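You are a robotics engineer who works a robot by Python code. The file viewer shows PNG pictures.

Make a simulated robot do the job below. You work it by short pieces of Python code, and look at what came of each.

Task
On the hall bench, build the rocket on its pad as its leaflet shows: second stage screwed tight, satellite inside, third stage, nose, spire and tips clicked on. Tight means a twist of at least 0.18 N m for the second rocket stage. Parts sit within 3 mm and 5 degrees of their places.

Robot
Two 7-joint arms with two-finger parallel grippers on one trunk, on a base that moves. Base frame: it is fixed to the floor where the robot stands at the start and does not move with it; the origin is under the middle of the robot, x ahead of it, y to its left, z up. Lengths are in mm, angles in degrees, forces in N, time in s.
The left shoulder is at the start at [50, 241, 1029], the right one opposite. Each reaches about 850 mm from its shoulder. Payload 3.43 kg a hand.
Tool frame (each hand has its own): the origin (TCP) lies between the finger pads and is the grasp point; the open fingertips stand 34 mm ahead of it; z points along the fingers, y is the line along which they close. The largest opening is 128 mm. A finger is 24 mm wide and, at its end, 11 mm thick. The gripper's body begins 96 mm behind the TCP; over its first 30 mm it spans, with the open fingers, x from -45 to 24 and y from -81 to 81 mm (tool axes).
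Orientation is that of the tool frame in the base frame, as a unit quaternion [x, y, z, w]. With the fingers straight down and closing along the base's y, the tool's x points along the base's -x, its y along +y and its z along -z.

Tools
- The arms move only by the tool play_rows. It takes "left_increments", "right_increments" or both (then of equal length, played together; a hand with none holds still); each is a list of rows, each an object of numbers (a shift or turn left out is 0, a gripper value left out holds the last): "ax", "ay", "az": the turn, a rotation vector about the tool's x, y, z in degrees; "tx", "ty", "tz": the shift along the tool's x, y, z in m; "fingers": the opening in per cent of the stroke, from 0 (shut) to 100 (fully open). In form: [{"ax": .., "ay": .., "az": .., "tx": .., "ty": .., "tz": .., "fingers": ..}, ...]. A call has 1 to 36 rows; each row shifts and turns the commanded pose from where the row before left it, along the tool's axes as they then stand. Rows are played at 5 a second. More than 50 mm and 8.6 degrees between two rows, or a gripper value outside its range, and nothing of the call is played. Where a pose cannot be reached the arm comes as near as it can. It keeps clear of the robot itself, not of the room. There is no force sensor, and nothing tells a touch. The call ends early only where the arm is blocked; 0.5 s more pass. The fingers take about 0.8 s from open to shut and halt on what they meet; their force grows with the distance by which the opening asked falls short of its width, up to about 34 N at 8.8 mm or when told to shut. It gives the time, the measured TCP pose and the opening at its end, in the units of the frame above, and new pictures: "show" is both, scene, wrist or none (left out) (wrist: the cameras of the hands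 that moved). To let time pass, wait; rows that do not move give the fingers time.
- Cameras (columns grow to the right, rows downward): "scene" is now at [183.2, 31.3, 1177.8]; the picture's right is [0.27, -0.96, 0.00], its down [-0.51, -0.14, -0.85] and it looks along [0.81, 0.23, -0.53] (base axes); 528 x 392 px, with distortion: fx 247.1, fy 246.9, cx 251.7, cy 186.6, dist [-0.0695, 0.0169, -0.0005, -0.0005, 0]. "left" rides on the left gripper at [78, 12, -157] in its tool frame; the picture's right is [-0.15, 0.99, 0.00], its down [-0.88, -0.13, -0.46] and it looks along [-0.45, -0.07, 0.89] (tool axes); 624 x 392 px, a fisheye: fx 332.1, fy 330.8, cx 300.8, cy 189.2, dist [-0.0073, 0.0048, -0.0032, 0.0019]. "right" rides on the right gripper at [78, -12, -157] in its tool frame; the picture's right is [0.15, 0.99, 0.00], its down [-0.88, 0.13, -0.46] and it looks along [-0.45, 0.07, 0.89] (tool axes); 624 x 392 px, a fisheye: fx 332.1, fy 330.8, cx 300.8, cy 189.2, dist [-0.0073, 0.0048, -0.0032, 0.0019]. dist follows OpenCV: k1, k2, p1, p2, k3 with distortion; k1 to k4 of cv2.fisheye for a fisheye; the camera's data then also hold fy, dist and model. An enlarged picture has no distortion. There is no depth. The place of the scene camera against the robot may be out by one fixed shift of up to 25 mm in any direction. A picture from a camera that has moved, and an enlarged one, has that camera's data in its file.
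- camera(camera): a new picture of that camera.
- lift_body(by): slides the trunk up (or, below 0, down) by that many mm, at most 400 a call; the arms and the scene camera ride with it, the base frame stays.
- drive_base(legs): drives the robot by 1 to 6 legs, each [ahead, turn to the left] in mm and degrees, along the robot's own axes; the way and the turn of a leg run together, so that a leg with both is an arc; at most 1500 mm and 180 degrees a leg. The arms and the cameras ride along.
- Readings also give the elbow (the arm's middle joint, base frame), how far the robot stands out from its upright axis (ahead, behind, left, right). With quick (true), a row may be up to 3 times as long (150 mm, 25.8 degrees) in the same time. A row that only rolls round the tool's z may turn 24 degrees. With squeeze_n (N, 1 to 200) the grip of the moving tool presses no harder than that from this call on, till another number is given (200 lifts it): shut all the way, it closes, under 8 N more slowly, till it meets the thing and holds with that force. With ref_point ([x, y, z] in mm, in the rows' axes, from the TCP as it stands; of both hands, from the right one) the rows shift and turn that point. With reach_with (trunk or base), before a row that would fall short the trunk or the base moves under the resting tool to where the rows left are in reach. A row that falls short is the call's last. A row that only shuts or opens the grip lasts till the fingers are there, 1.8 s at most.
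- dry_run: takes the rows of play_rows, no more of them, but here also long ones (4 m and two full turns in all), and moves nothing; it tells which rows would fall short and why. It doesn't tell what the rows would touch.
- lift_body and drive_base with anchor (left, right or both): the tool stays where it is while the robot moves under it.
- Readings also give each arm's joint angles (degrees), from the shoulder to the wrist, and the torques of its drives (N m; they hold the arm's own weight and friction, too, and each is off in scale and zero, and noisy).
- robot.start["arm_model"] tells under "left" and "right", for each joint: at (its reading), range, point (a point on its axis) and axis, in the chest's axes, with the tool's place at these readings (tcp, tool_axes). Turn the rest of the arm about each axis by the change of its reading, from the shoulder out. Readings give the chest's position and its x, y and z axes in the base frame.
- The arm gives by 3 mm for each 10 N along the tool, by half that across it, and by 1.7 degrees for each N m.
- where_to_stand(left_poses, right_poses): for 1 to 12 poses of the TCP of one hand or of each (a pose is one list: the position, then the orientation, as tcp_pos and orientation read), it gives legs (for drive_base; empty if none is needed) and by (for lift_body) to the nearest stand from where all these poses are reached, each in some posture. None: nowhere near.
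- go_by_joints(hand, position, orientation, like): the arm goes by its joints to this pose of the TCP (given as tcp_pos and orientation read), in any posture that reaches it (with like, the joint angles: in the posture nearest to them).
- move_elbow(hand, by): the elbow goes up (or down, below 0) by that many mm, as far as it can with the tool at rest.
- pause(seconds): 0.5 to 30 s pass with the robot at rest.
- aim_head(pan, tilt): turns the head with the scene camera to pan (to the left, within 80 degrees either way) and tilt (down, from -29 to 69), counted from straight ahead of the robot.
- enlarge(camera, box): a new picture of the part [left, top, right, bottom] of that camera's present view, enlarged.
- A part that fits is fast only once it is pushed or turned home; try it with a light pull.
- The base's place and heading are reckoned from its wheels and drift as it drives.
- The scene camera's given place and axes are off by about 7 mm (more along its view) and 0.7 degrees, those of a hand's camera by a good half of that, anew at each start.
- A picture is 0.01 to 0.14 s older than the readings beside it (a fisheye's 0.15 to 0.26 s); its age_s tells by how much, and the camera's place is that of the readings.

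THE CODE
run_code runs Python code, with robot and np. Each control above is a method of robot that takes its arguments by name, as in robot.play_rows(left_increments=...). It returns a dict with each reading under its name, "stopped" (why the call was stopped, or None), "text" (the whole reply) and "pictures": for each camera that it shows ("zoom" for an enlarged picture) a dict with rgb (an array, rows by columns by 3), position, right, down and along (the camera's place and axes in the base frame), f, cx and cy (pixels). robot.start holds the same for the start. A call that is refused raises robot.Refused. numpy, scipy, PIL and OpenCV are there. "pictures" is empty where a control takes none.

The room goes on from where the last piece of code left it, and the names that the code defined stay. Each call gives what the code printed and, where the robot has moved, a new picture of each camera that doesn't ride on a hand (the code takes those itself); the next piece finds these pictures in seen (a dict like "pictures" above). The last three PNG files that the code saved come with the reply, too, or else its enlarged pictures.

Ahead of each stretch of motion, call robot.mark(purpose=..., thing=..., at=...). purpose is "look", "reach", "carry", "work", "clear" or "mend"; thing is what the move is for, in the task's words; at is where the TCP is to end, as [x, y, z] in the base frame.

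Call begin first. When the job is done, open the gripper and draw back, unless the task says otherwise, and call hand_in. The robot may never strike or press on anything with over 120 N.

Request:
begin()

```text
The code runs in /workdir/runs/start0.
t: 0.0
left_tcp_pos: [362.7, 251.1, 1089.9]
left_orientation: [-0.001, 1.0, 0.0, -0.001]
left_gripper_width: 128.1
left_joint angles: [-15.8, 139.7, 46.7, 97.8, 140.7, -99.4, 40.3]
left_joint torques: [5.15, 4.34, 3.0, -3.77, 0.03, -0.11, 0.02]
left_elbow: [130.6, 433.5, 1262.1]
right_tcp_pos: [304.8, -24.0, 1075.6]
right_orientation: [0.0, 1.0, 0.0, 0.0]
right_gripper_width: 127.9
right_joint angles: [116.7, 12.6, -64.4, 96.1, -57.5, 115.2, -82.9]
right_joint torques: [11.14, 2.51, 4.63, -1.06, 0.3, -0.08, 0.0]
right_elbow: [319.1, -288.2, 1175.0]
trunk travel left (down, up): [-200.0, 201.0]
robot x, y, heading: [4.4, -6.0, 0.1]
stands out: [410.0, 280.0, 505.0, 354.0]
chest position: [0.2, -0.7, 1029.5]
chest axes: [[1.0, 0.0, 0.0], [0.0, 1.0, 0.0], [0.0, 0.0, 1.0]]
head pan, tilt: [15.5, 32.3]
at 0 s; pictures: scene
```

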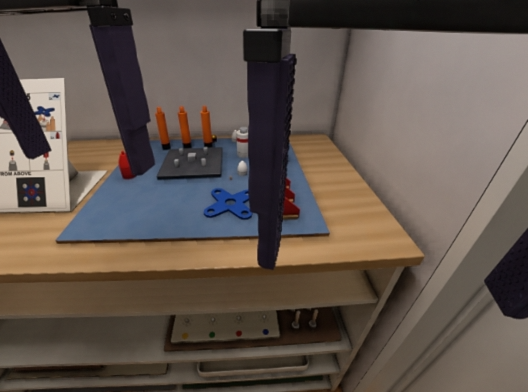

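```python
import pprint
s=robot.start
for k,v in s.items():
    if k not in('pictures','text'): print(k, v)
for c,p in s['pictures'].items():
    print(c,{k:v for k,v in p.items() if k!='rgb'})
from PIL import Image
L=robot.camera(camera='left');R=robot.camera(camera='right')
Image.fromarray(L['pictures']['left']['rgb']).save('l.png')
Image.fromarray(R['pictures']['right']['rgb']).save('r.png')
print({k:v for k,v in L['pictures']['left'].items() if k!='rgb'})
z=robot.enlarge(camera='scene',box=[0,60,130,230])
Image.fromarray(z['pictures']['zoom']['rgb']).save('z.png')
print({k:v for k,v in z['pictures']['zoom'].items() if k!='rgb'}, z['pictures']['zoom']['rgb'].shape)
```

```text
stopped None
t 0.0
left_tcp_pos [362.7, 251.1, 1089.9]
left_orientation [-0.001, 1.0, 0.0, -0.001]
left_gripper_width 128.1
left_joint angles [-15.8, 139.7, 46.7, 97.8, 140.7, -99.4, 40.3]
left_joint torques [5.15, 4.34, 3.0, -3.77, 0.03, -0.11, 0.02]
left_elbow [130.6, 433.5, 1262.1]
right_tcp_pos [304.8, -24.0, 1075.6]
right_orientation [0.0, 1.0, 0.0, 0.0]
right_gripper_width 127.9
right_joint angles [116.7, 12.6, -64.4, 96.1, -57.5, 115.2, -82.9]
right_joint torques [11.14, 2.51, 4.63, -1.06, 0.3, -0.08, 0.0]
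right_elbow [319.1, -288.2, 1175.0]
trunk travel left (down, up) [-200.0, 201.0]
robot x, y, heading [4.4, -6.0, 0.1]
stands out [410.0, 280.0, 505.0, 354.0]
chest position [0.2, -0.7, 1029.5]
chest axes [[1.0, 0.0, 0.0], [0.0, 1.0, 0.0], [0.0, 0.0, 1.0]]
head pan, tilt [15.5, 32.3]
arm_model {'left': {'at': [-15.8, 139.7, 46.66, 97.79, 140.66, -99.39, 40.31], 'range': [[-66.0, 170.0], [-23.0, 147.0], [-147.0, 147.0], [2.0, 144.0], [-164.0, 164.0], [-115.0, 115.0], [-172.0, 172.0]], 'point': [[50.0, 176.7, 0.0], [50.0, 241.1, 0.0], [69.3, 301.3, 68.3], [130.1, 430.6, 232.8], [208.7, 380.7, 263.8], [362.3, 250.7, 297.2], [362.4, 250.7, 242.2]], 'axis': [[0.0, -1.0, 0.0], [0.9622, 0.0, -0.2723], [-0.2077, -0.6468, -0.7339], [0.5789, 0.5235, -0.6252], [-0.7531, 0.6372, -0.1638], [-0.6459, -0.7634, -0.0003], [-0.0008, 0.0002, 1.0]], 'slides': [False, False, False, False, False, False, False], 'tcp': [362.5, 250.7, 61.2], 'tool_axes': [[-1.0, -0.0014, -0.0008], [-0.0014, 1.0, -0.0002], [0.0008, -0.0002, -1.0]]}, 'right': {'at': [116.66, 12.59, -64.38, 96.12, -57.52, 115.16, -82.94], 'range': [[-66.0, 170.0], [-23.0, 147.0], [-147.0, 147.0], [2.0, 144.0], [-164.0, 164.0], [-115.0, 115.0], [-172.0, 172.0]], 'point': [[50.0, -176.8, 0.0], [50.0, -241.2, 0.0], [131.1, -261.4, 40.7], [320.0, -291.1, 145.2], [326.6, -207.4, 195.8], [304.0, -24.1, 282.6], [304.0, -24.1, 227.6]], 'axis': [[0.0, -1.0, 0.0], [0.4487, 0.0, -0.8937], [0.8722, -0.218, 0.4379], [-0.4888, -0.422, 0.7635], [-0.1112, 0.8982, 0.4253], [-0.9924, -0.1229, 0.0001], [-0.0001, 0.0001, -1.0]], 'slides': [False, False, False, False, False, False, False], 'tcp': [303.9, -24.1, 46.6], 'tool_axes': [[-1.0, 0.0, 0.0001], [0.0, 1.0, 0.0001], [-0.0001, 0.0001, -1.0]]}}
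scene {'position': array([ 183.2,   31.3, 1177.8]), 'right': array([ 0.2664, -0.9639,  0.    ]), 'down': array([-0.5145, -0.1422, -0.8456]), 'along': array([ 0.815 ,  0.2253, -0.5338]), 'f': 247.1, 'cx': 251.7, 'cy': 186.6, 'fy': 246.9, 'dist': array([-0.0695,  0.0169, -0.0005, -0.0005,  0.    ]), 'model': 'radial', 'age_s': 0.032}
right {'position': array([ 226.1,  -37. , 1232.9]), 'right': array([-0.1473,  0.9891, -0.0011]), 'down': array([0.8801, 0.1316, 0.4561]), 'along': array([ 0.4513,  0.0662, -0.8899]), 'f': 332.1, 'cx': 300.8, 'cy': 189.2, 'fy': 330.8, 'dist': array([-0.0073,  0.0048, -0.0032,  0.0019]), 'model': 'fisheye', 'age_s': 0.21}
left {'position': array([ 285.8,  262.9, 1247.5]), 'right': array([ 1.459e-01,  9.893e-01, -4.000e-04]), 'down': array([ 0.8798, -0.1296,  0.4574]), 'along': array([ 0.4525, -0.0672, -0.8893]), 'f': 332.1, 'cx': 300.8, 'cy': 189.2, 'fy': 330.8, 'dist': array([-0.0073,  0.0048, -0.0032,  0.0019]), 'model': 'fisheye', 'age_s': 0.224}
{'position': array([ 285.8,  262.9, 1247.5]), 'right': array([ 1.459e-01,  9.893e-01, -4.000e-04]), 'down': array([ 0.8798, -0.1296,  0.4574]), 'along': array([ 0.4525, -0.0672, -0.8893]), 'f': 332.1, 'cx': 300.8, 'cy': 189.2, 'fy': 330.8, 'dist': array([-0.0073,  0.0048, -0.0032,  0.0019]), 'model': 'fisheye', 'age_s': 0.224}
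{'position': array([ 183.2,   31.3, 1177.8]), 'right': array([ 0.2664, -0.9639,  0.    ]), 'down': array([-0.5145, -0.1422, -0.8456]), 'along': array([ 0.815 ,  0.2253, -0.5338]), 'f': 534.8, 'cx': 651.2, 'cy': 292.6, 'age_s': 0.032} (393, 528, 3)
at 0 s; pictures: l.png, r.png, z.png
```

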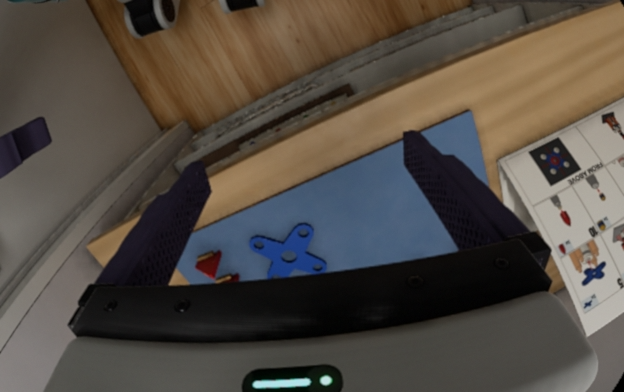

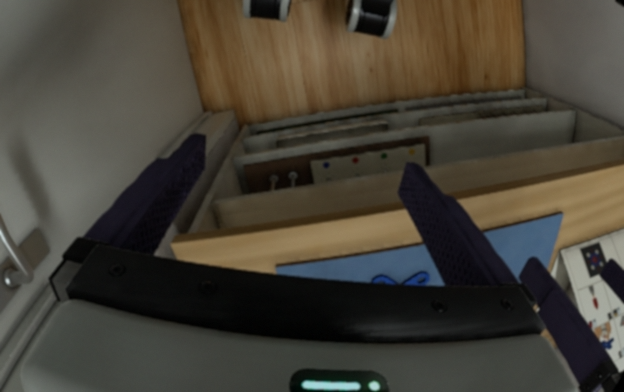

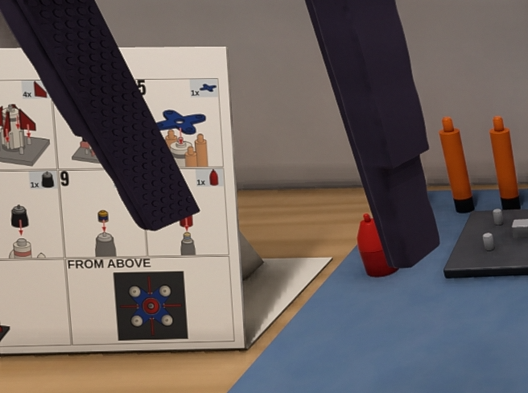

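```python
import cv2
def sv(r,name,cam=None):
    p=r['pictures']; p=p[cam] if cam else list(p.values())[0]
    Image.fromarray(p['rgb']).save(name); return p
S0=robot.start['pictures']['scene']; L0=L['pictures']['left']; R0=R['pictures']['right']
z1=sv(robot.enlarge(camera='scene',box=[110,90,230,180]),'z1.png')
z2=sv(robot.enlarge(camera='scene',box=[195,110,345,240]),'z2.png')
robot.mark(purpose='look',thing='leaflet',at=[362.7,251.1,1089.9])
r=robot.aim_head(pan=48,tilt=28)
S1=r['pictures']['scene']
print({k:v for k,v in S1.items() if k!='rgb'})
```

```text
{'position': array([ 150.6,   89.5, 1186.6]), 'right': array([ 0.7427, -0.6696,  0.    ]), 'down': array([-0.315 , -0.3493, -0.8825]), 'along': array([ 0.591 ,  0.6554, -0.4703]), 'f': 247.1, 'cx': 251.7, 'cy': 186.6, 'fy': 246.9, 'dist': array([-0.0695,  0.0169, -0.0005, -0.0005,  0.    ]), 'model': 'radial', 'age_s': 0.045}
at 1 s; pictures: scene, z1.png, z2.png
```

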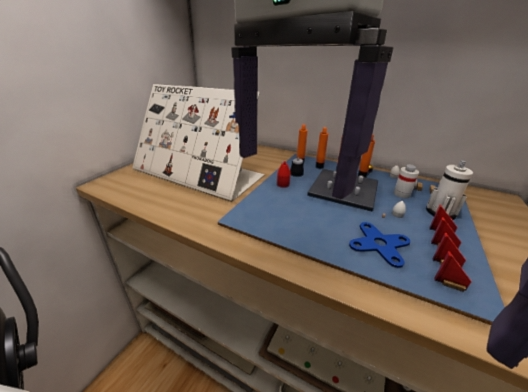

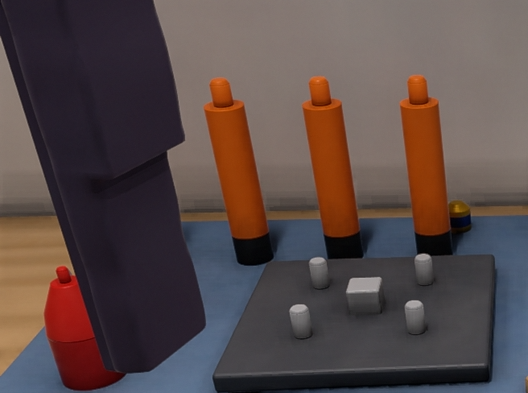

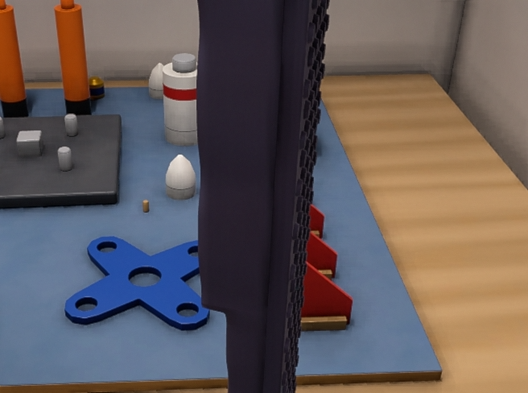

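```python
z3=sv(robot.enlarge(camera='scene',box=[125,78,250,202]),'z1.png')
def up(p,name,k=2):
    Image.fromarray(p['rgb']).resize((p['rgb'].shape[1]*k,p['rgb'].shape[0]*k),Image.LANCZOS).save(name)
up(z3,'z1.png')
z4=robot.enlarge(camera='scene',box=[138,88,208,140])['pictures']['zoom'];up(z4,'z2.png')
z5=robot.enlarge(camera='scene',box=[175,90,250,146])['pictures']['zoom'];up(z5,'z3.png')
```

```text
at 1 s; pictures: z1.png, z2.png, z3.png
```

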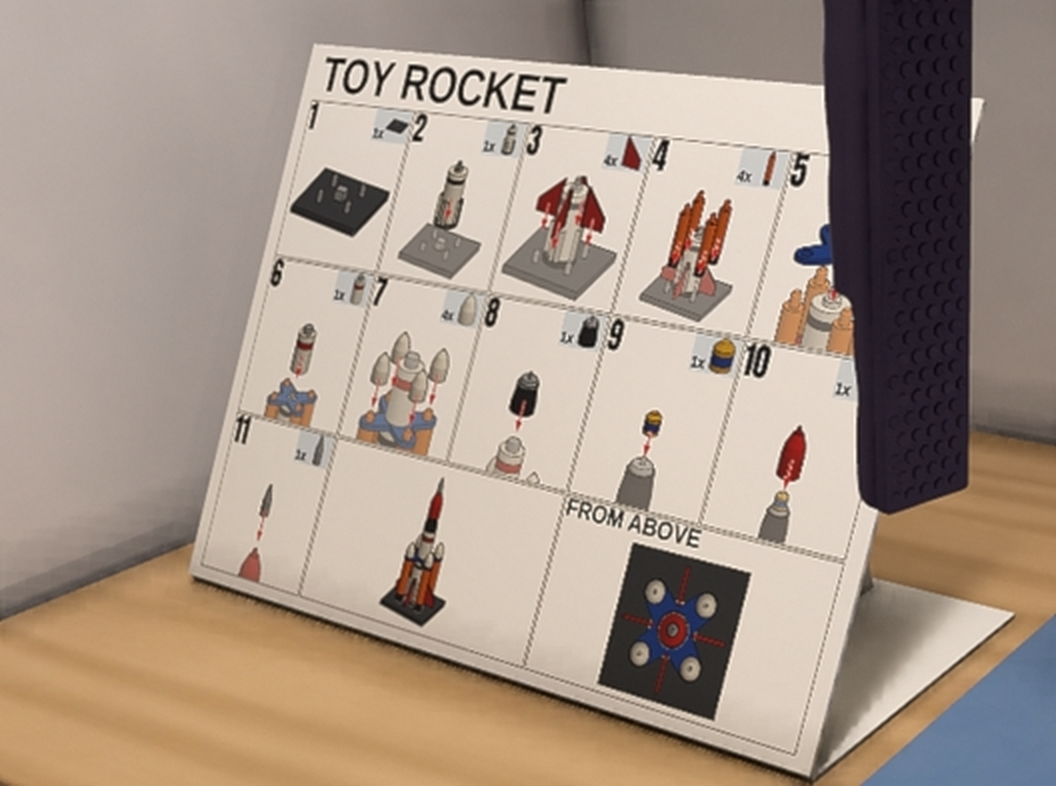

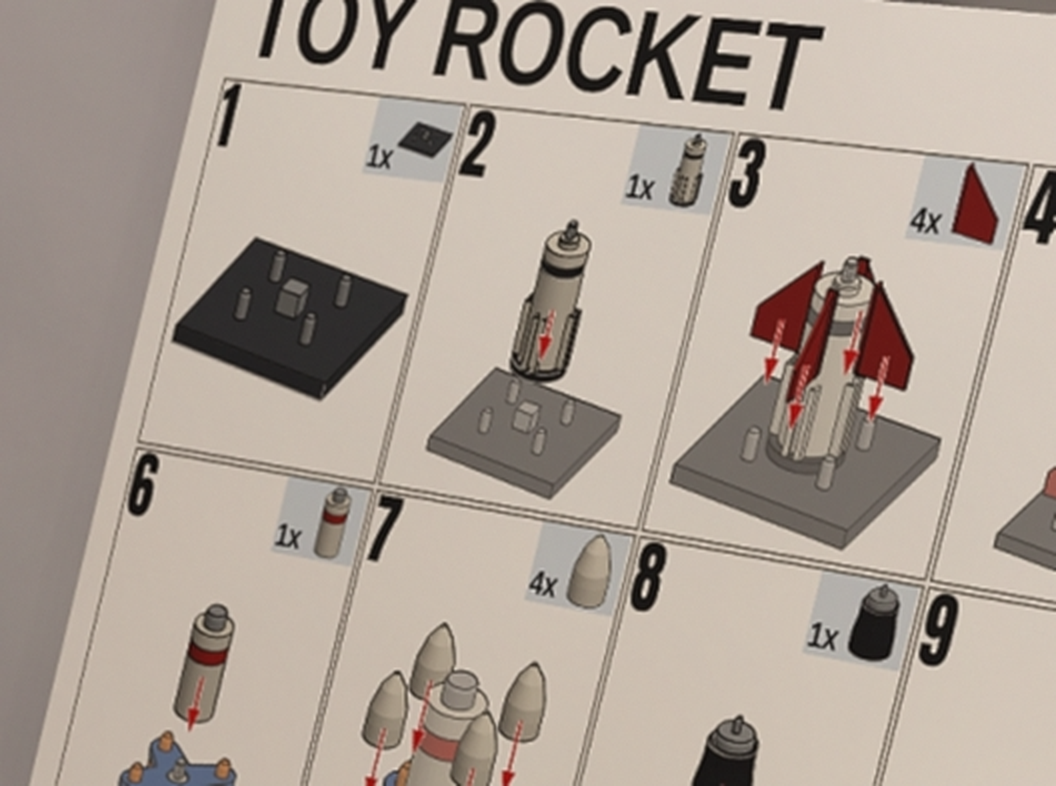

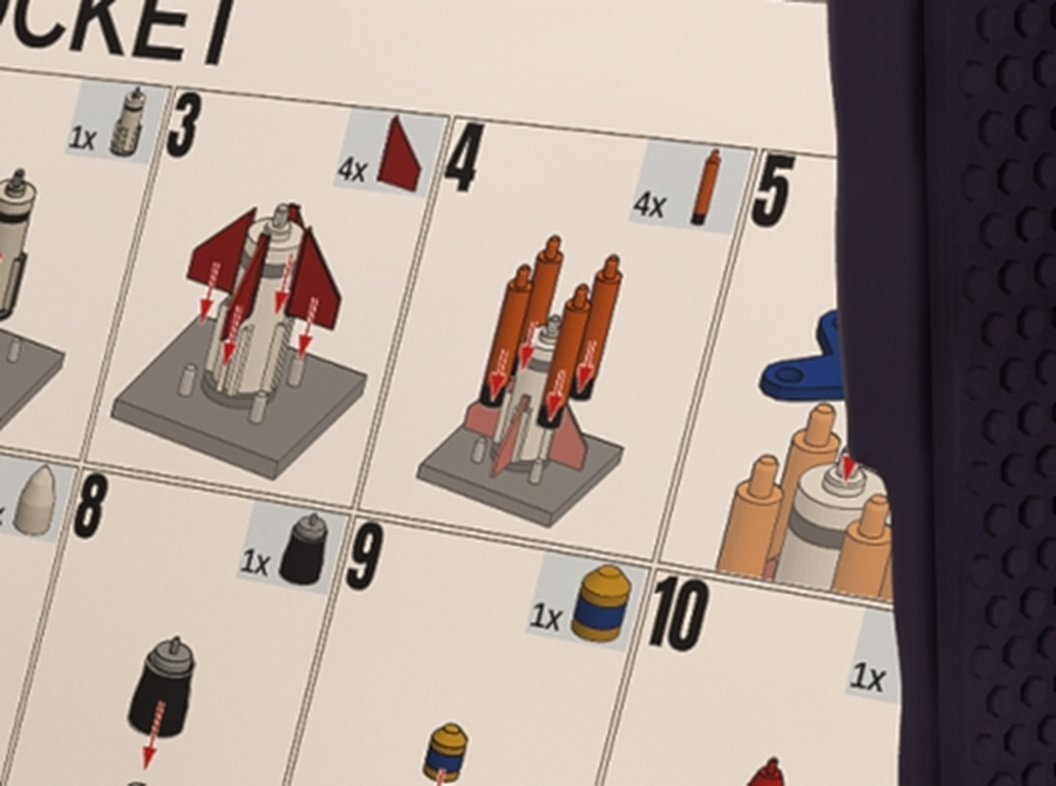

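```python
def zoom(box,name,cam='scene',k=2):
    p=robot.enlarge(camera=cam,box=list(box))['pictures']['zoom']; up(p,name,k); return p
za=zoom([134,118,204,172],'z1.png')
zb=zoom([265,110,395,215],'z2.png')
zc=zoom([370,145,490,235],'z3.png')
```

```text
at 1 s; pictures: z1.png, z2.png, z3.png
```

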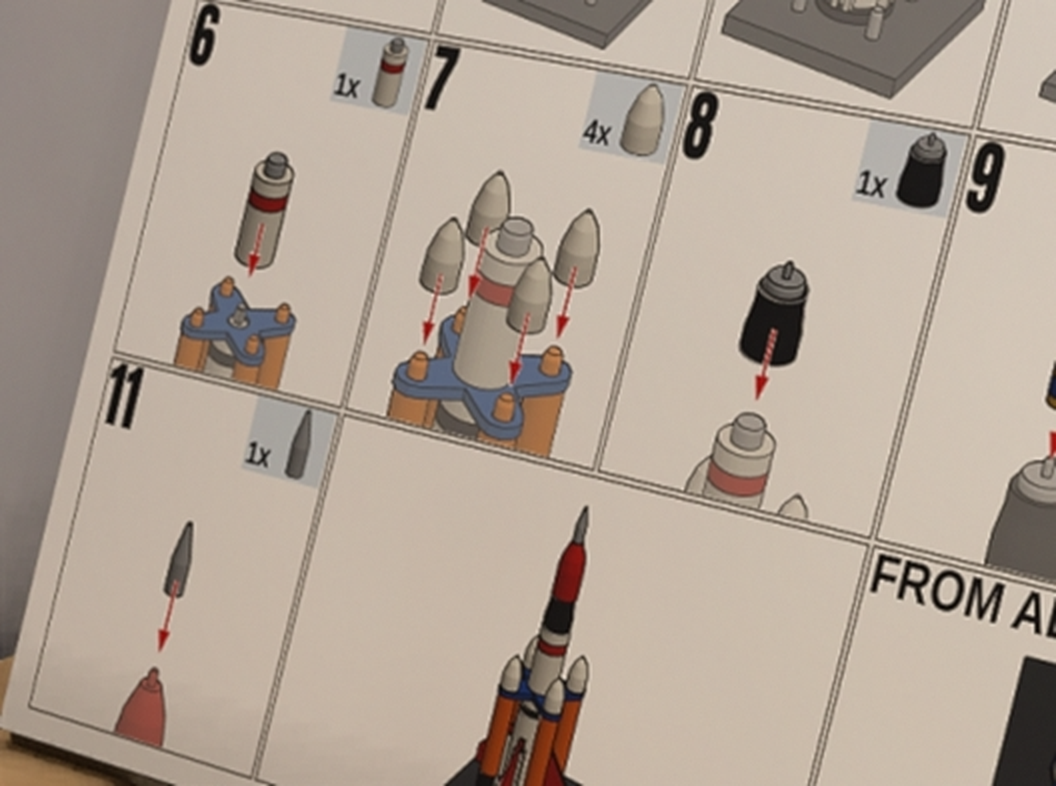

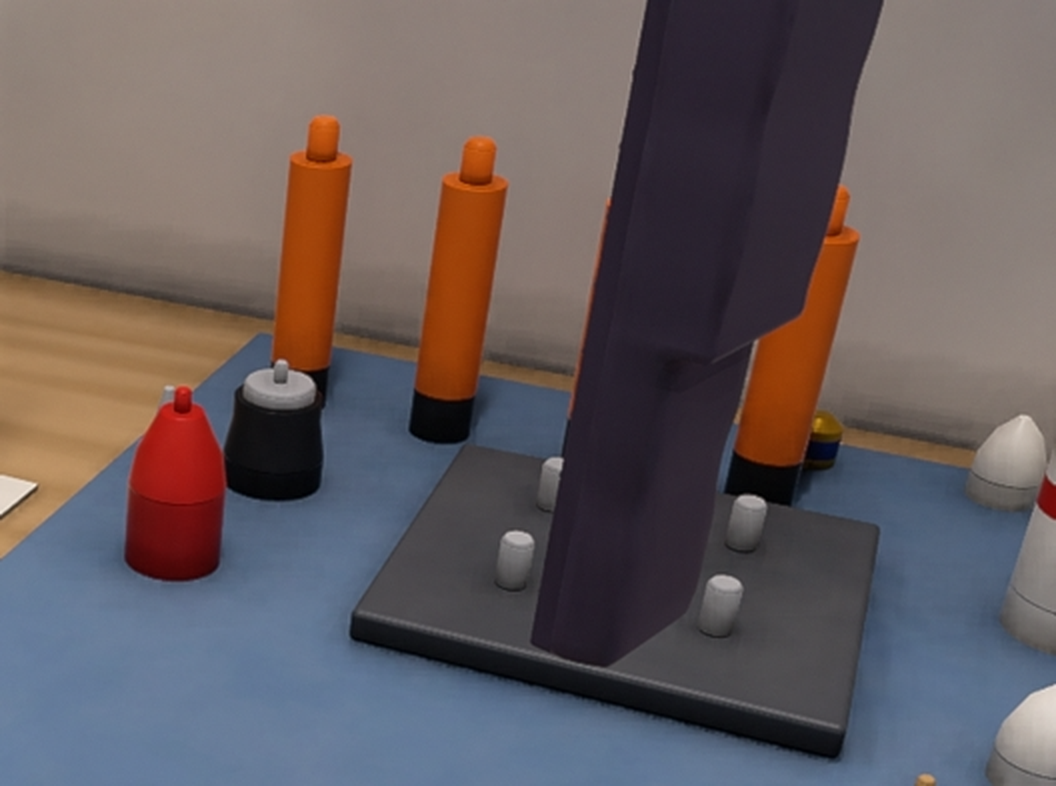

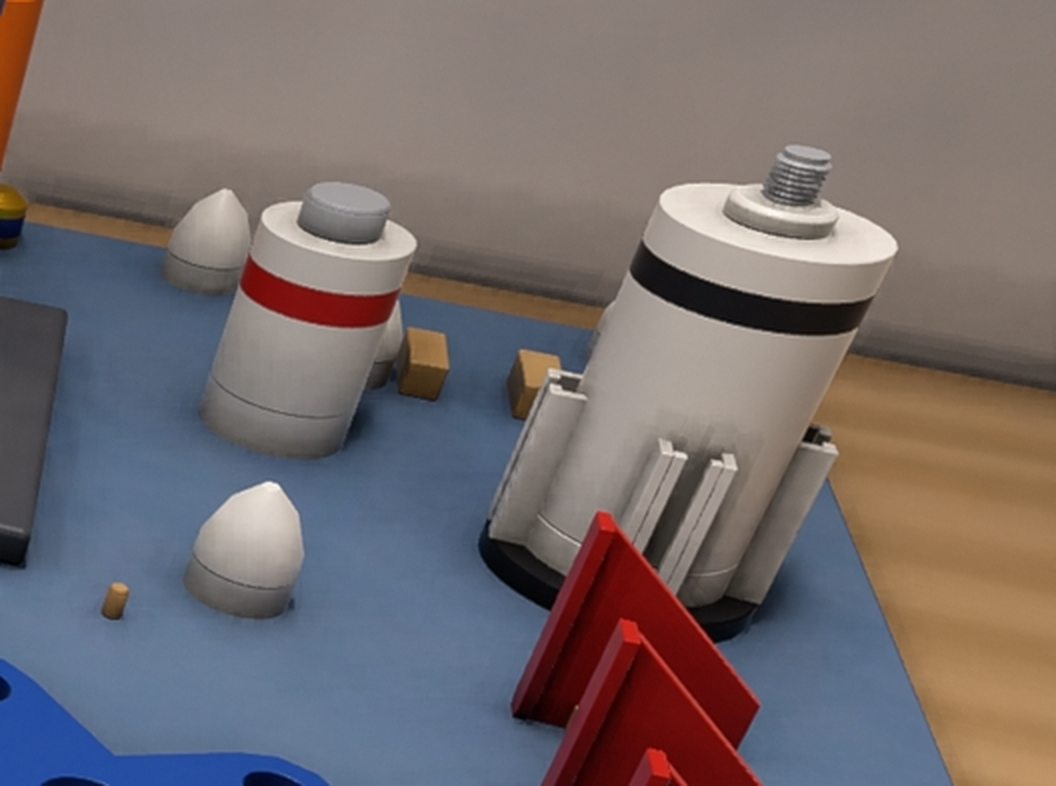

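```python
zd=zoom([340,195,490,305],'z1.png')
ze=zoom([155,145,235,200],'z2.png')
zf=zoom([420,195,490,300],'z3.png')
```

```text
at 1 s; pictures: z1.png, z2.png, z3.png
```

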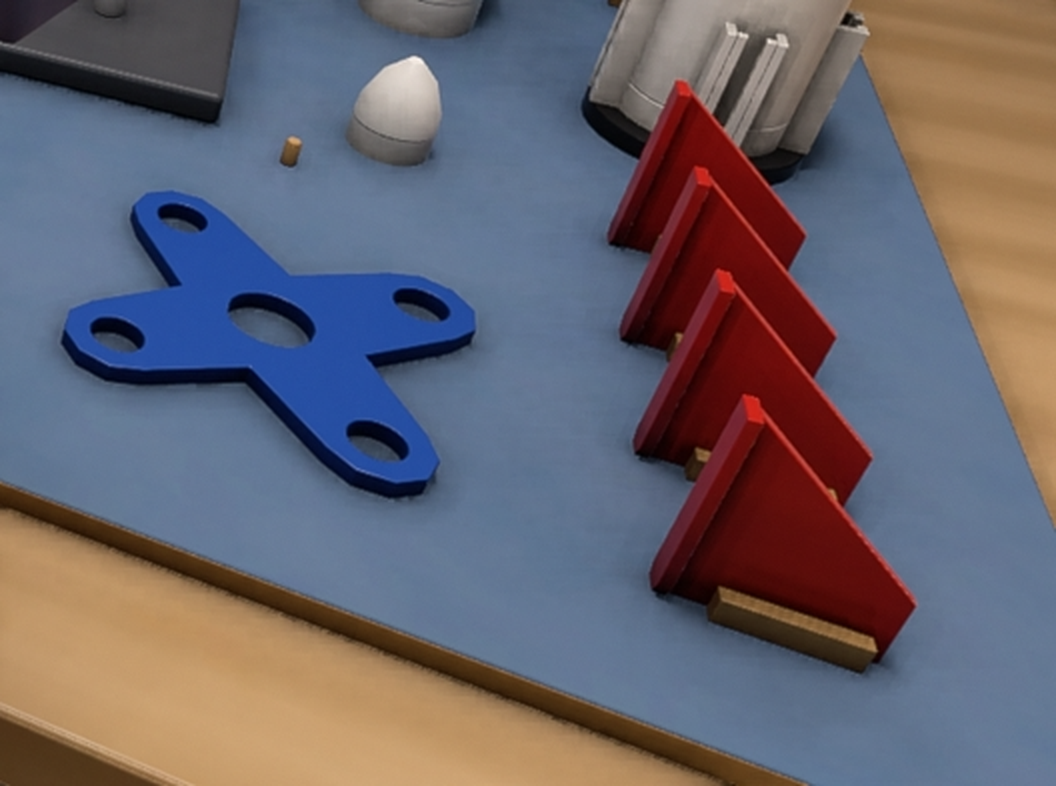

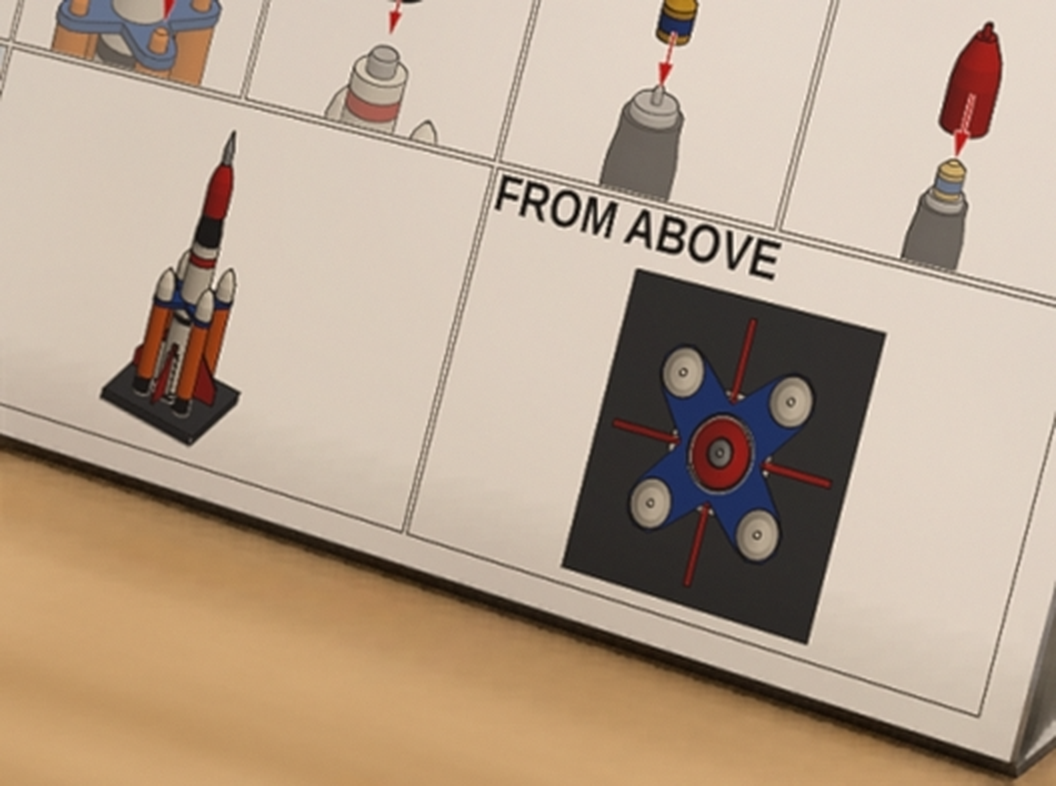

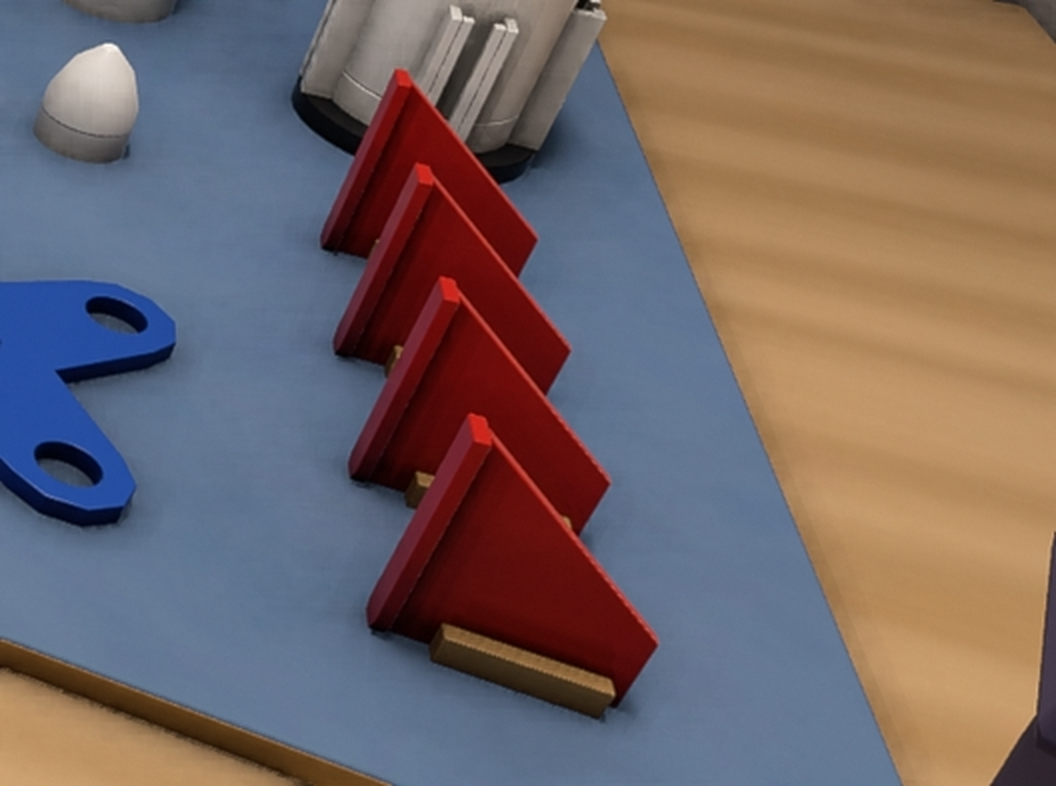

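```python
from scipy.spatial.transform import Rotation as Rot
from scipy.optimize import least_squares
np.set_printoptions(precision=2,suppress=True,linewidth=160)
def camR(p):
    M=np.array([p['right'],p['down'],p['along']]).T
    U,_,Vt=np.linalg.svd(M); return U@Vt
def Kof(p): return np.array([[p['f'],0,p['cx']],[0,p.get('fy',p['f']),p['cy']],[0,0,1.]])
def unproj(p,uv):
    uv=np.atleast_2d(np.array(uv,float)); K=Kof(p); m=p.get('model')
    if m=='fisheye':
        xd=(uv[:,0]-K[0,2])/K[0,0]; yd=(uv[:,1]-K[1,2])/K[1,1]; td=np.hypot(xd,yd); t=td.copy(); k=p['dist']
        for _ in range(10): t=td/(1+k[0]*t**2+k[1]*t**4+k[2]*t**6+k[3]*t**8)
        s=np.sin(t)/np.maximum(td,1e-9); d=np.c_[xd*s,yd*s,np.cos(t)]
    elif m=='radial':
        n=cv2.undistortPointsIter(uv.reshape(-1,1,2),K,np.array(p['dist']),None,None,(3,50,1e-9)).reshape(-1,2); d=np.c_[n,np.ones(len(n))]
    else:
        d=np.c_[(uv[:,0]-K[0,2])/K[0,0],(uv[:,1]-K[1,2])/K[1,1],np.ones(len(uv))]
    return d/np.linalg.norm(d,axis=1)[:,None]
def projc(p,X):
    X=np.atleast_2d(X); K=Kof(p); m=p.get('model')
    if m=='fisheye':
        r=np.hypot(X[:,0],X[:,1]); t=np.arctan2(r,X[:,2]); k=p['dist']; td=t*(1+k[0]*t**2+k[1]*t**4+k[2]*t**6+k[3]*t**8); s=td/np.maximum(r,1e-9)
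        x,y=X[:,0]*s,X[:,1]*s
    else:
        x,y=X[:,0]/X[:,2],X[:,1]/X[:,2]
        if m=='radial':
            k1,k2,p1,p2,k3=p['dist']; r2=x*x+y*y; a=1+k1*r2+k2*r2**2+k3*r2**3
            x,y=x*a+2*p1*x*y+p2*(r2+2*x*x),y*a+p1*(r2+2*y*y)+2*p2*x*y
    return np.c_[K[0,0]*x+K[0,2],K[1,1]*y+K[1,2]]
def ray0(p,uv): return np.array(p['position']),(camR(p)@unproj(p,uv)[0])
def tri(rays):
    A=np.zeros((3,3));b=np.zeros(3)
    for o,d in rays:
        M=np.eye(3)-np.outer(d,d);A+=M;b+=M@o
    X=np.linalg.solve(A,b); return X,[np.linalg.norm(np.cross(X-o,d)) for o,d in rays]
def onz(r,z): o,d=r; return o+d*(z-o[2])/d[2]
print(tri([ray0(S0,(57,240)),ray0(L0,(470,110)),ray0(S1,(219,223)),ray0(R0,(561,213))]))
print(tri([ray0(L0,(470,110)),ray0(R0,(561,213))]))
print(tri([ray0(S0,(231,202)),ray0(L0,(289,256)),ray0(S1,(381,243))]))
print(tri([ray0(S0,(329,233)),ray0(R0,(277,267))]))
print(tri([ray0(S0,(423,257)),ray0(R0,(172,243)),ray0(L0,(87,247))]))
```

```text
(array([406.11, 479.79, 839.13]), [np.float64(7.194269709911269), np.float64(1.4339851078482597), np.float64(6.8585947510085), np.float64(12.742671255047572)])
(array([414.9 , 491.47, 813.96]), [np.float64(0.9287440993803086), np.float64(0.928744099380265)])
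(array([601.13, 196.39, 852.56]), [np.float64(2.589580334180099), np.float64(3.6056019538049893), np.float64(1.089254828745555)])
(array([562.97, -21.79, 845.94]), [np.float64(3.363144325053807), np.float64(3.363144325053877)])
(array([ 571.72, -201.63,  815.61]), [np.float64(4.157294834690514), np.float64(2.7173349223141754), np.float64(2.1853015167720833)])
at 1 s; pictures: none, as the robot has not moved
```

```python
zz=835
pts={'matFL':(219,223),'matFR':(490,321),'benchFL':(76,188),'collar':(381,245),'fin1':(452,285),'fin4':(440,228),'st1':(445,213),'st2':(404,194),'tipF':(399,215),'nose':(283,185),'st3':(297,175),'b1':(302,164),'b2':(320,167),'b4':(362,176),'padFL':(307,194),'padFR':(374,209),'leafR':(235,199),'leafL':(133,169)}
for k,v in pts.items(): print(k,onz(ray0(S1,v),zz))
pts={'matFL':(57,240),'matFR':(329,234),'benchFR':(423,257),'benchBR':(331,134),'padFL':(157,179),'padFR':(221,177),'padBR':(222,150),'collar':(231,204),'b2':(166,149),'b3':(186,148),'b4':(208,148),'wallcorner':(334,135)}
for k,v in pts.items(): print(k,onz(ray0(S0,v),zz))
```

```text
matFL [411.52 494.83 835.  ]
matFR [569.73   3.74 835.  ]
benchFL [182.97 935.65 835.  ]
collar [619.59 198.52 835.  ]
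fin1 [607.46  63.05 835.  ]
fin4 [783.99 124.84 835.  ]
st1 [868.29 132.96 835.  ]
st2 [893.32 245.47 835.  ]
tipF [767.38 214.63 835.  ]
nose [670.65 522.94 835.  ]
st3 [759.31 539.5  835.  ]
b1 [847.54 586.87 835.  ]
b2 [873.89 526.55 835.  ]
b4 [916.46 388.48 835.  ]
padFL [680.11 439.36 835.  ]
padFR [746.93 271.44 835.  ]
leafR [509.2  556.19 835.  ]
leafL [368.11 960.64 835.  ]
matFL [410.24 497.   835.  ]
matFR [575.93 -21.19 835.  ]
benchFR [ 556.57 -192.    835.  ]
benchBR [1169.29  -23.96  835.  ]
padFL [674.8  438.28 835.  ]
padFR [732.02 271.3  835.  ]
padBR [904.92 335.73 835.  ]
collar [620.13 202.31 835.  ]
b2 [862.93 527.39 835.  ]
b3 [888.49 463.57 835.  ]
b4 [908.24 389.02 835.  ]
wallcorner [1161.1   -35.53  835.  ]
at 1 s; pictures: none, as the robot has not moved
```

```python
for uv in [(372,35),(265,18),(350,20),(395,20),(245,10),(290,10)]: print(uv,onz(ray0(R0,uv),0),onz(ray0(R0,uv),60))
for uv in [(150,35),(240,8)]: print('L',uv,onz(ray0(L0,uv),0),onz(ray0(L0,uv),60))
for uv in [(243,125),(527,90),(205,110)]: print('benchfoot',uv,onz(ray0(R0,uv),0))
zoom([200,0,420,130],'z1.png','right')
zoom([90,0,310,130],'z2.png','left')
def Rtool(yaw,pitch,flip=False):
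    # yaw: heading of fingers in the base frame; pitch: degrees below horizontal. 90 = straight down with tool x toward -heading
    y=np.radians(yaw);p=np.radians(pitch)
    z=np.array([np.cos(y)*np.cos(p),np.sin(y)*np.cos(p),-np.sin(p)]); yy=np.array([-np.sin(y),np.cos(y),0.])
    if flip: yy=-yy
    return np.c_[np.cross(yy,z),yy,z]
def q(R): return list(Rot.from_matrix(R).as_quat())
for pos,pit in [((790,385,1040),90),((790,385,900),90),((790,385,900),45),((790,385,1200),90),((916,388,930),45)]:
    for h in('left','right'):
        r=robot.where_to_stand(**{h+'_poses':[list(pos)+q(Rtool(18,pit))]})
        print(pos,pit,h,r['text'])
```

```text
(372, 35) [187.87 217.49   0.  ] [189.73 205.1   60.  ]
(265, 18) [ 188.12 -173.29    0.  ] [ 189.97 -166.65   60.  ]
(350, 20) [148.67 128.34   0.  ] [152.44 120.3   60.  ]
(395, 20) [111.76 292.03   0.  ] [117.33 276.02  60.  ]
(245, 10) [ 165.28 -249.34    0.  ] [ 168.24 -239.01   60.  ]
(290, 10) [147.37 -88.87   0.  ] [151.21 -86.34  60.  ]
L (150, 35) [ 168.94 -310.37    0.  ] [ 174.56 -282.8    60.  ]
L (240, 8) [155.05  58.92   0.  ] [161.34  68.73  60.  ]
benchfoot (243, 125) [ 606.74 -208.26    0.  ]
benchfoot (527, 90) [224.45 956.01   0.  ]
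benchfoot (205, 110) [ 563.12 -364.38    0.  ]
(790, 385, 1040) 90 left legs: [[0.0, 45.0], [212.1, 0.0], [0.0, -75.0]]
by: 200.0
(790, 385, 1040) 90 right legs: [[0.0, 45.0], [212.1, 0.0], [0.0, 45.0]]
by: 100.0
(790, 385, 900) 90 left legs: [[0.0, 45.0], [212.1, 0.0], [0.0, -75.0]]
by: 0.0
(790, 385, 900) 90 right legs: [[0.0, 26.6], [167.7, 0.0], [0.0, 63.4]]
by: 0.0
(790, 385, 900) 45 left legs: [[150.0, 0.0]]
by: 0.0
(790, 385, 900) 45 right legs: [[0.0, 45.0], [212.1, 0.0], [0.0, -15.0]]
by: 0.0
(790, 385, 1200) 90 left legs: [[0.0, 45.0], [212.1, 0.0], [0.0, -105.0]]
by: 200.0
(790, 385, 1200) 90 right legs: [[0.0, 45.0], [212.1, 0.0], [0.0, 45.0]]
by: 200.0
(916, 388, 930) 45 left legs: [[0.0, -18.4], [237.2, 0.0], [0.0, 3.4]]
by: 0.0
(916, 388, 930) 45 right legs: [[0.0, 45.0], [212.1, 0.0], [0.0, 15.0]]
by: 0.0
at 1 s; pictures: scene, z1.png, z2.png
```

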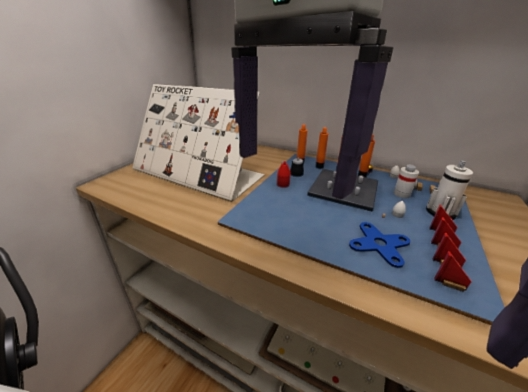

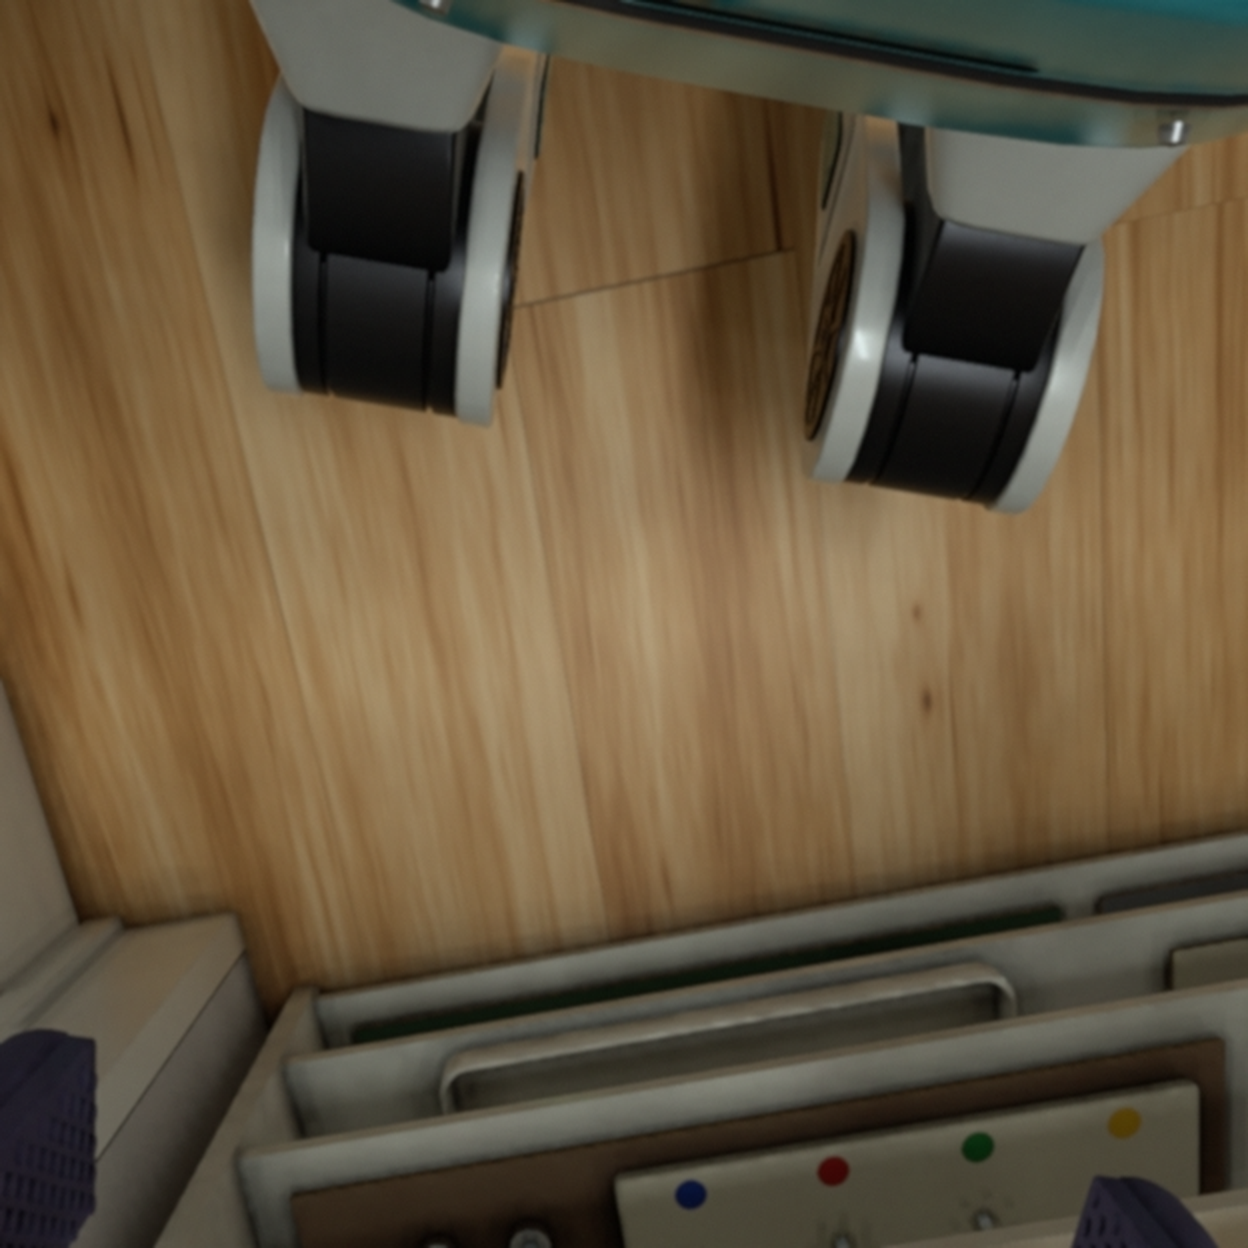

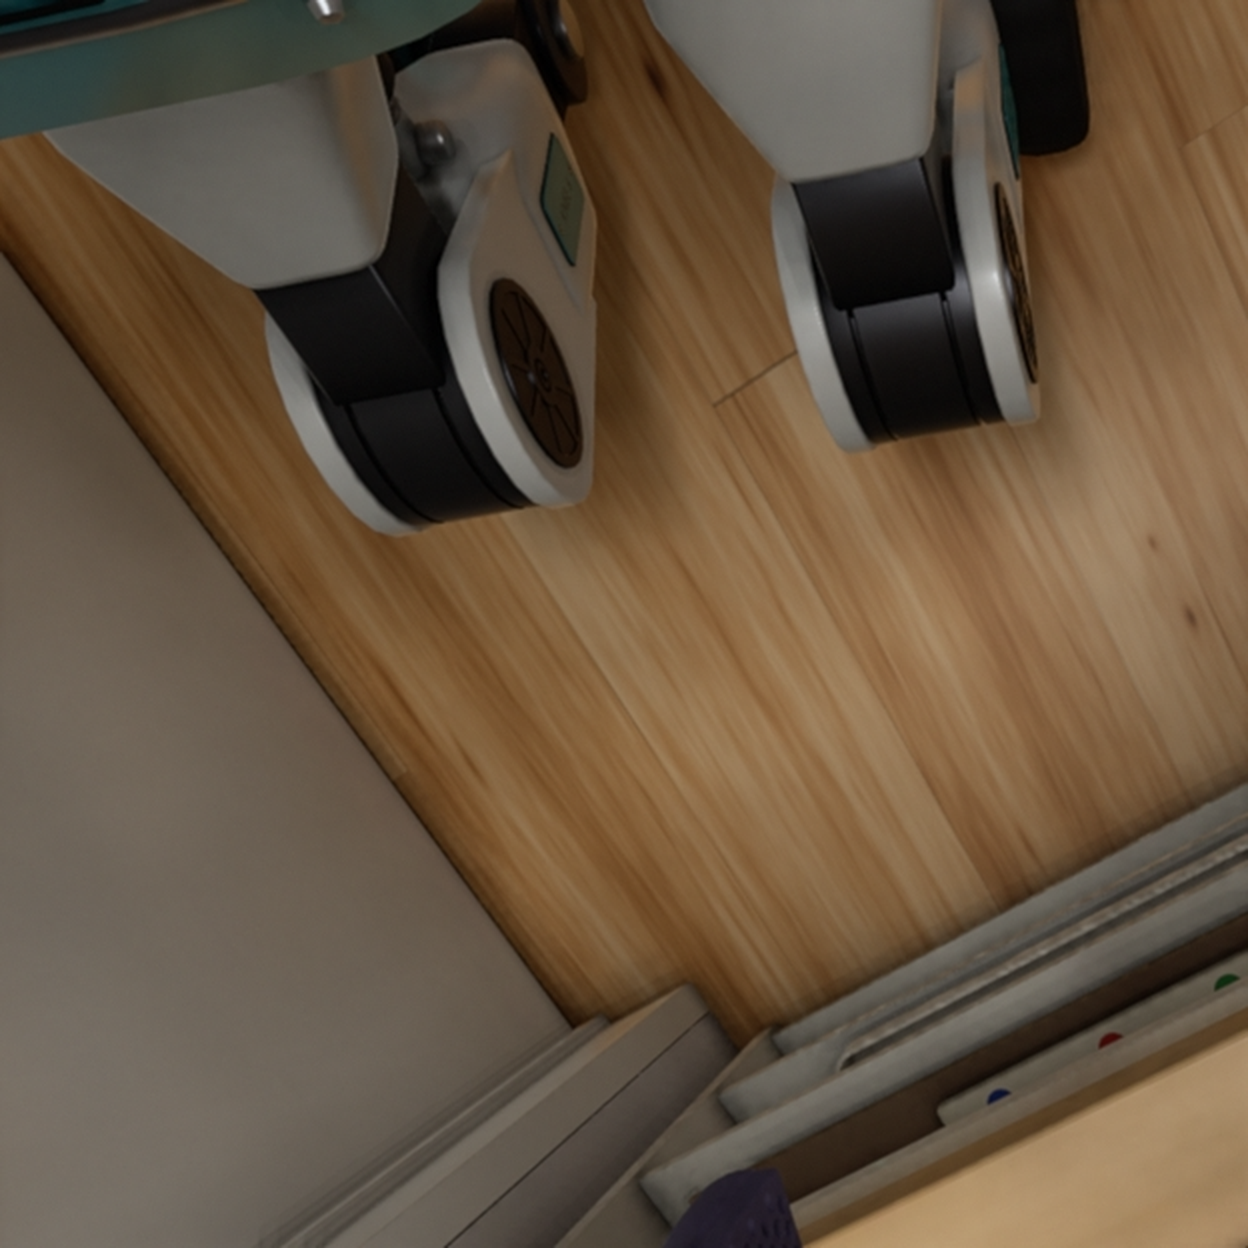

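```python
zr=robot.enlarge(camera='right',box=[200,0,420,130])['pictures']['zoom'];zl=robot.enlarge(camera='left',box=[90,0,310,130])['pictures']['zoom']
print(zr['rgb'].shape)
for a,b in [((325,255),(345,403)),((432,272),(438,390)),((375,407),(470,515)),((465,130),(375,265)),((960,497),(935,432)),((916,355),(850,310)),((1175,130),(325,8)),((692,1194),(998,1095)),((832,1171),(1110,1040)),((305,988),(770,1027)),((238,1155),(640,1178))]:
    print(tri([ray0(zr,np.array(a)/2),ray0(zl,np.array(b)/2)]))
AM=robot.start['arm_model']
def fk(h,qd):
    m=AM[h]; Rm=np.eye(3); t=np.zeros(3); pts=[]
    for i in range(7):
        p=np.array(m['point'][i]);a=np.array(m['axis'][i]);a=a/np.linalg.norm(a)
        pts.append(Rm@p+t)
        Ri=Rot.from_rotvec(a*np.radians(qd[i]-m['at'][i])).as_matrix()
        t=t+Rm@(p-Ri@p);Rm=Rm@Ri
    return Rm@np.array(m['tcp'])+t, Rm@np.array(m['tool_axes']).T, np.array(pts)
for h in('left','right'):
    p,Rr,pts=fk(h,[0,0,0,0,0,0,0]);print(h,p,Rr,pts,sep='\n')
    p,Rr,pts=fk(h,[0,0,0,90,0,0,0]);print(h,p,Rr,sep='\n')
```

```text
(624, 624, 3)
(array([ 149.83, -153.84,  415.89]), [np.float64(1.5900383802422953), np.float64(1.5900383802423246)])
(array([ 149.36, -108.45,  408.68]), [np.float64(0.729922900001756), np.float64(0.7299229000017717)])
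(array([ 201.69, -132.56,  367.08]), [np.float64(2.0752743521095667), np.float64(2.07527435210956)])
(array([105.63, -96.7 , 456.56]), [np.float64(0.2668305459488776), np.float64(0.2668305459488604)])
(array([202.92, 138.17, 422.26]), [np.float64(1.4150556849953855), np.float64(1.4150556849954783)])
(array([148.56, 106.96, 413.45]), [np.float64(1.2478984359097345), np.float64(1.2478984359097438)])
(array([140.92,  78.46, 822.85]), [np.float64(0.455851654624207), np.float64(0.4558516546241912)])
(array([566.51,  86.74, 386.4 ]), [np.float64(3.6544341839603365), np.float64(3.6544341839605443)])
(array([542.34, 164.11, 382.17]), [np.float64(3.651720624384157), np.float64(3.6517206243842177)])
(array([ 603.81, -193.52,  -27.1 ]), [np.float64(3.9696656122293614), np.float64(3.969665612229102)])
(array([ 600.38, -179.57,  345.79]), [np.float64(1.5693476345872113), np.float64(1.5693476345871513)])
left
[  49.86  241.14 -846.09]
[[-1.  0.  0.]
 [ 0.  1.  0.]
 [-0.  0. -1.]]
[[  50.    176.7     0.  ]
 [  50.    241.1     0.  ]
 [  49.97  241.09  -93.07]
 [  69.89  241.06 -310.04]
 [  49.89  241.06 -406.11]
 [  49.86  241.04 -610.09]
 [  49.9   241.09 -665.09]]
left
[ 605.94  241.09 -330.08]
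[[ 0.  0.  1.]
 [ 0.  1. -0.]
 [-1.  0.  0.]]
right
[  49.86 -241.15 -845.99]
[[-1.  0. -0.]
 [ 0.  1. -0.]
 [ 0. -0. -1.]]
[[  50.   -176.8     0.  ]
 [  50.   -241.2     0.  ]
 [  49.98 -241.14  -92.96]
 [  69.98 -241.13 -309.95]
 [  49.97 -241.21 -405.92]
 [  49.94 -241.13 -609.99]
 [  49.95 -241.13 -664.99]]
right
[ 606.01 -241.15 -330.07]
[[-0.  0.  1.]
 [ 0.  1. -0.]
 [-1.  0. -0.]]
at 1 s; pictures: 031_zoom.png, 032_zoom.png
```

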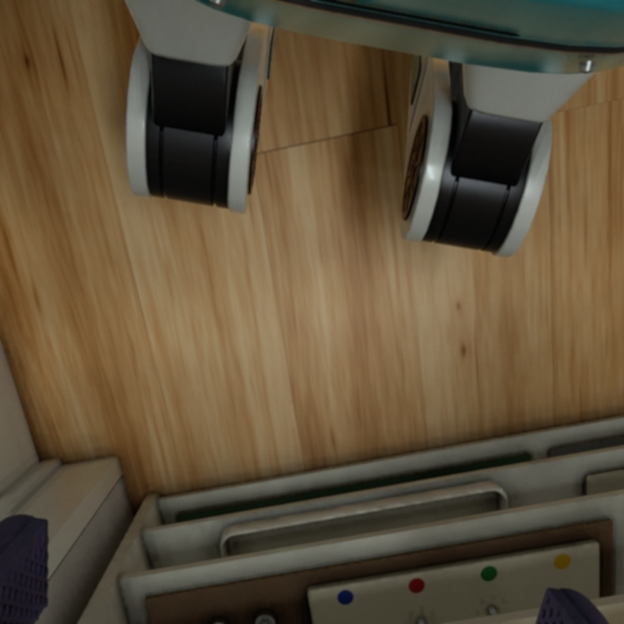

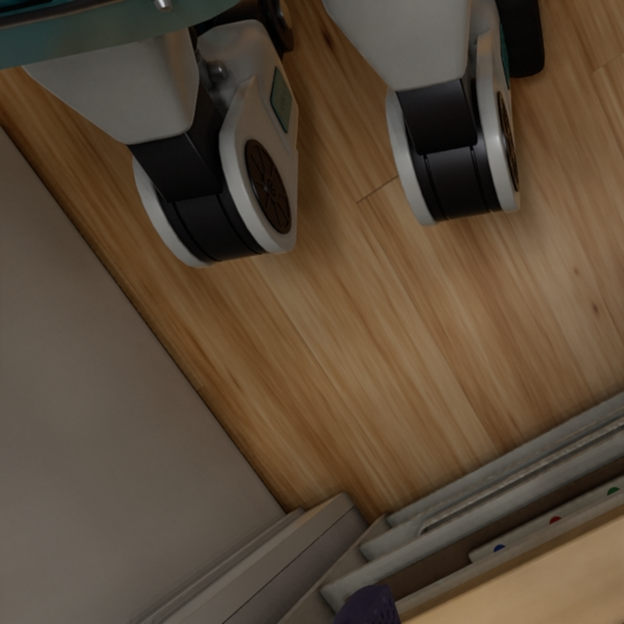

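```python
robot.mark(purpose='look',thing='free floor beside the bench',at=[362.7,251.1,1089.9])
r=robot.aim_head(pan=80,tilt=32); S2=r['pictures']['scene']; up(S2,'z1.png'); up(S1,'z2.png')
print(S2['position'])
```

```text
[  90.4  116.  1178.5]
at 3 s; pictures: scene, z1.png, z2.png
```

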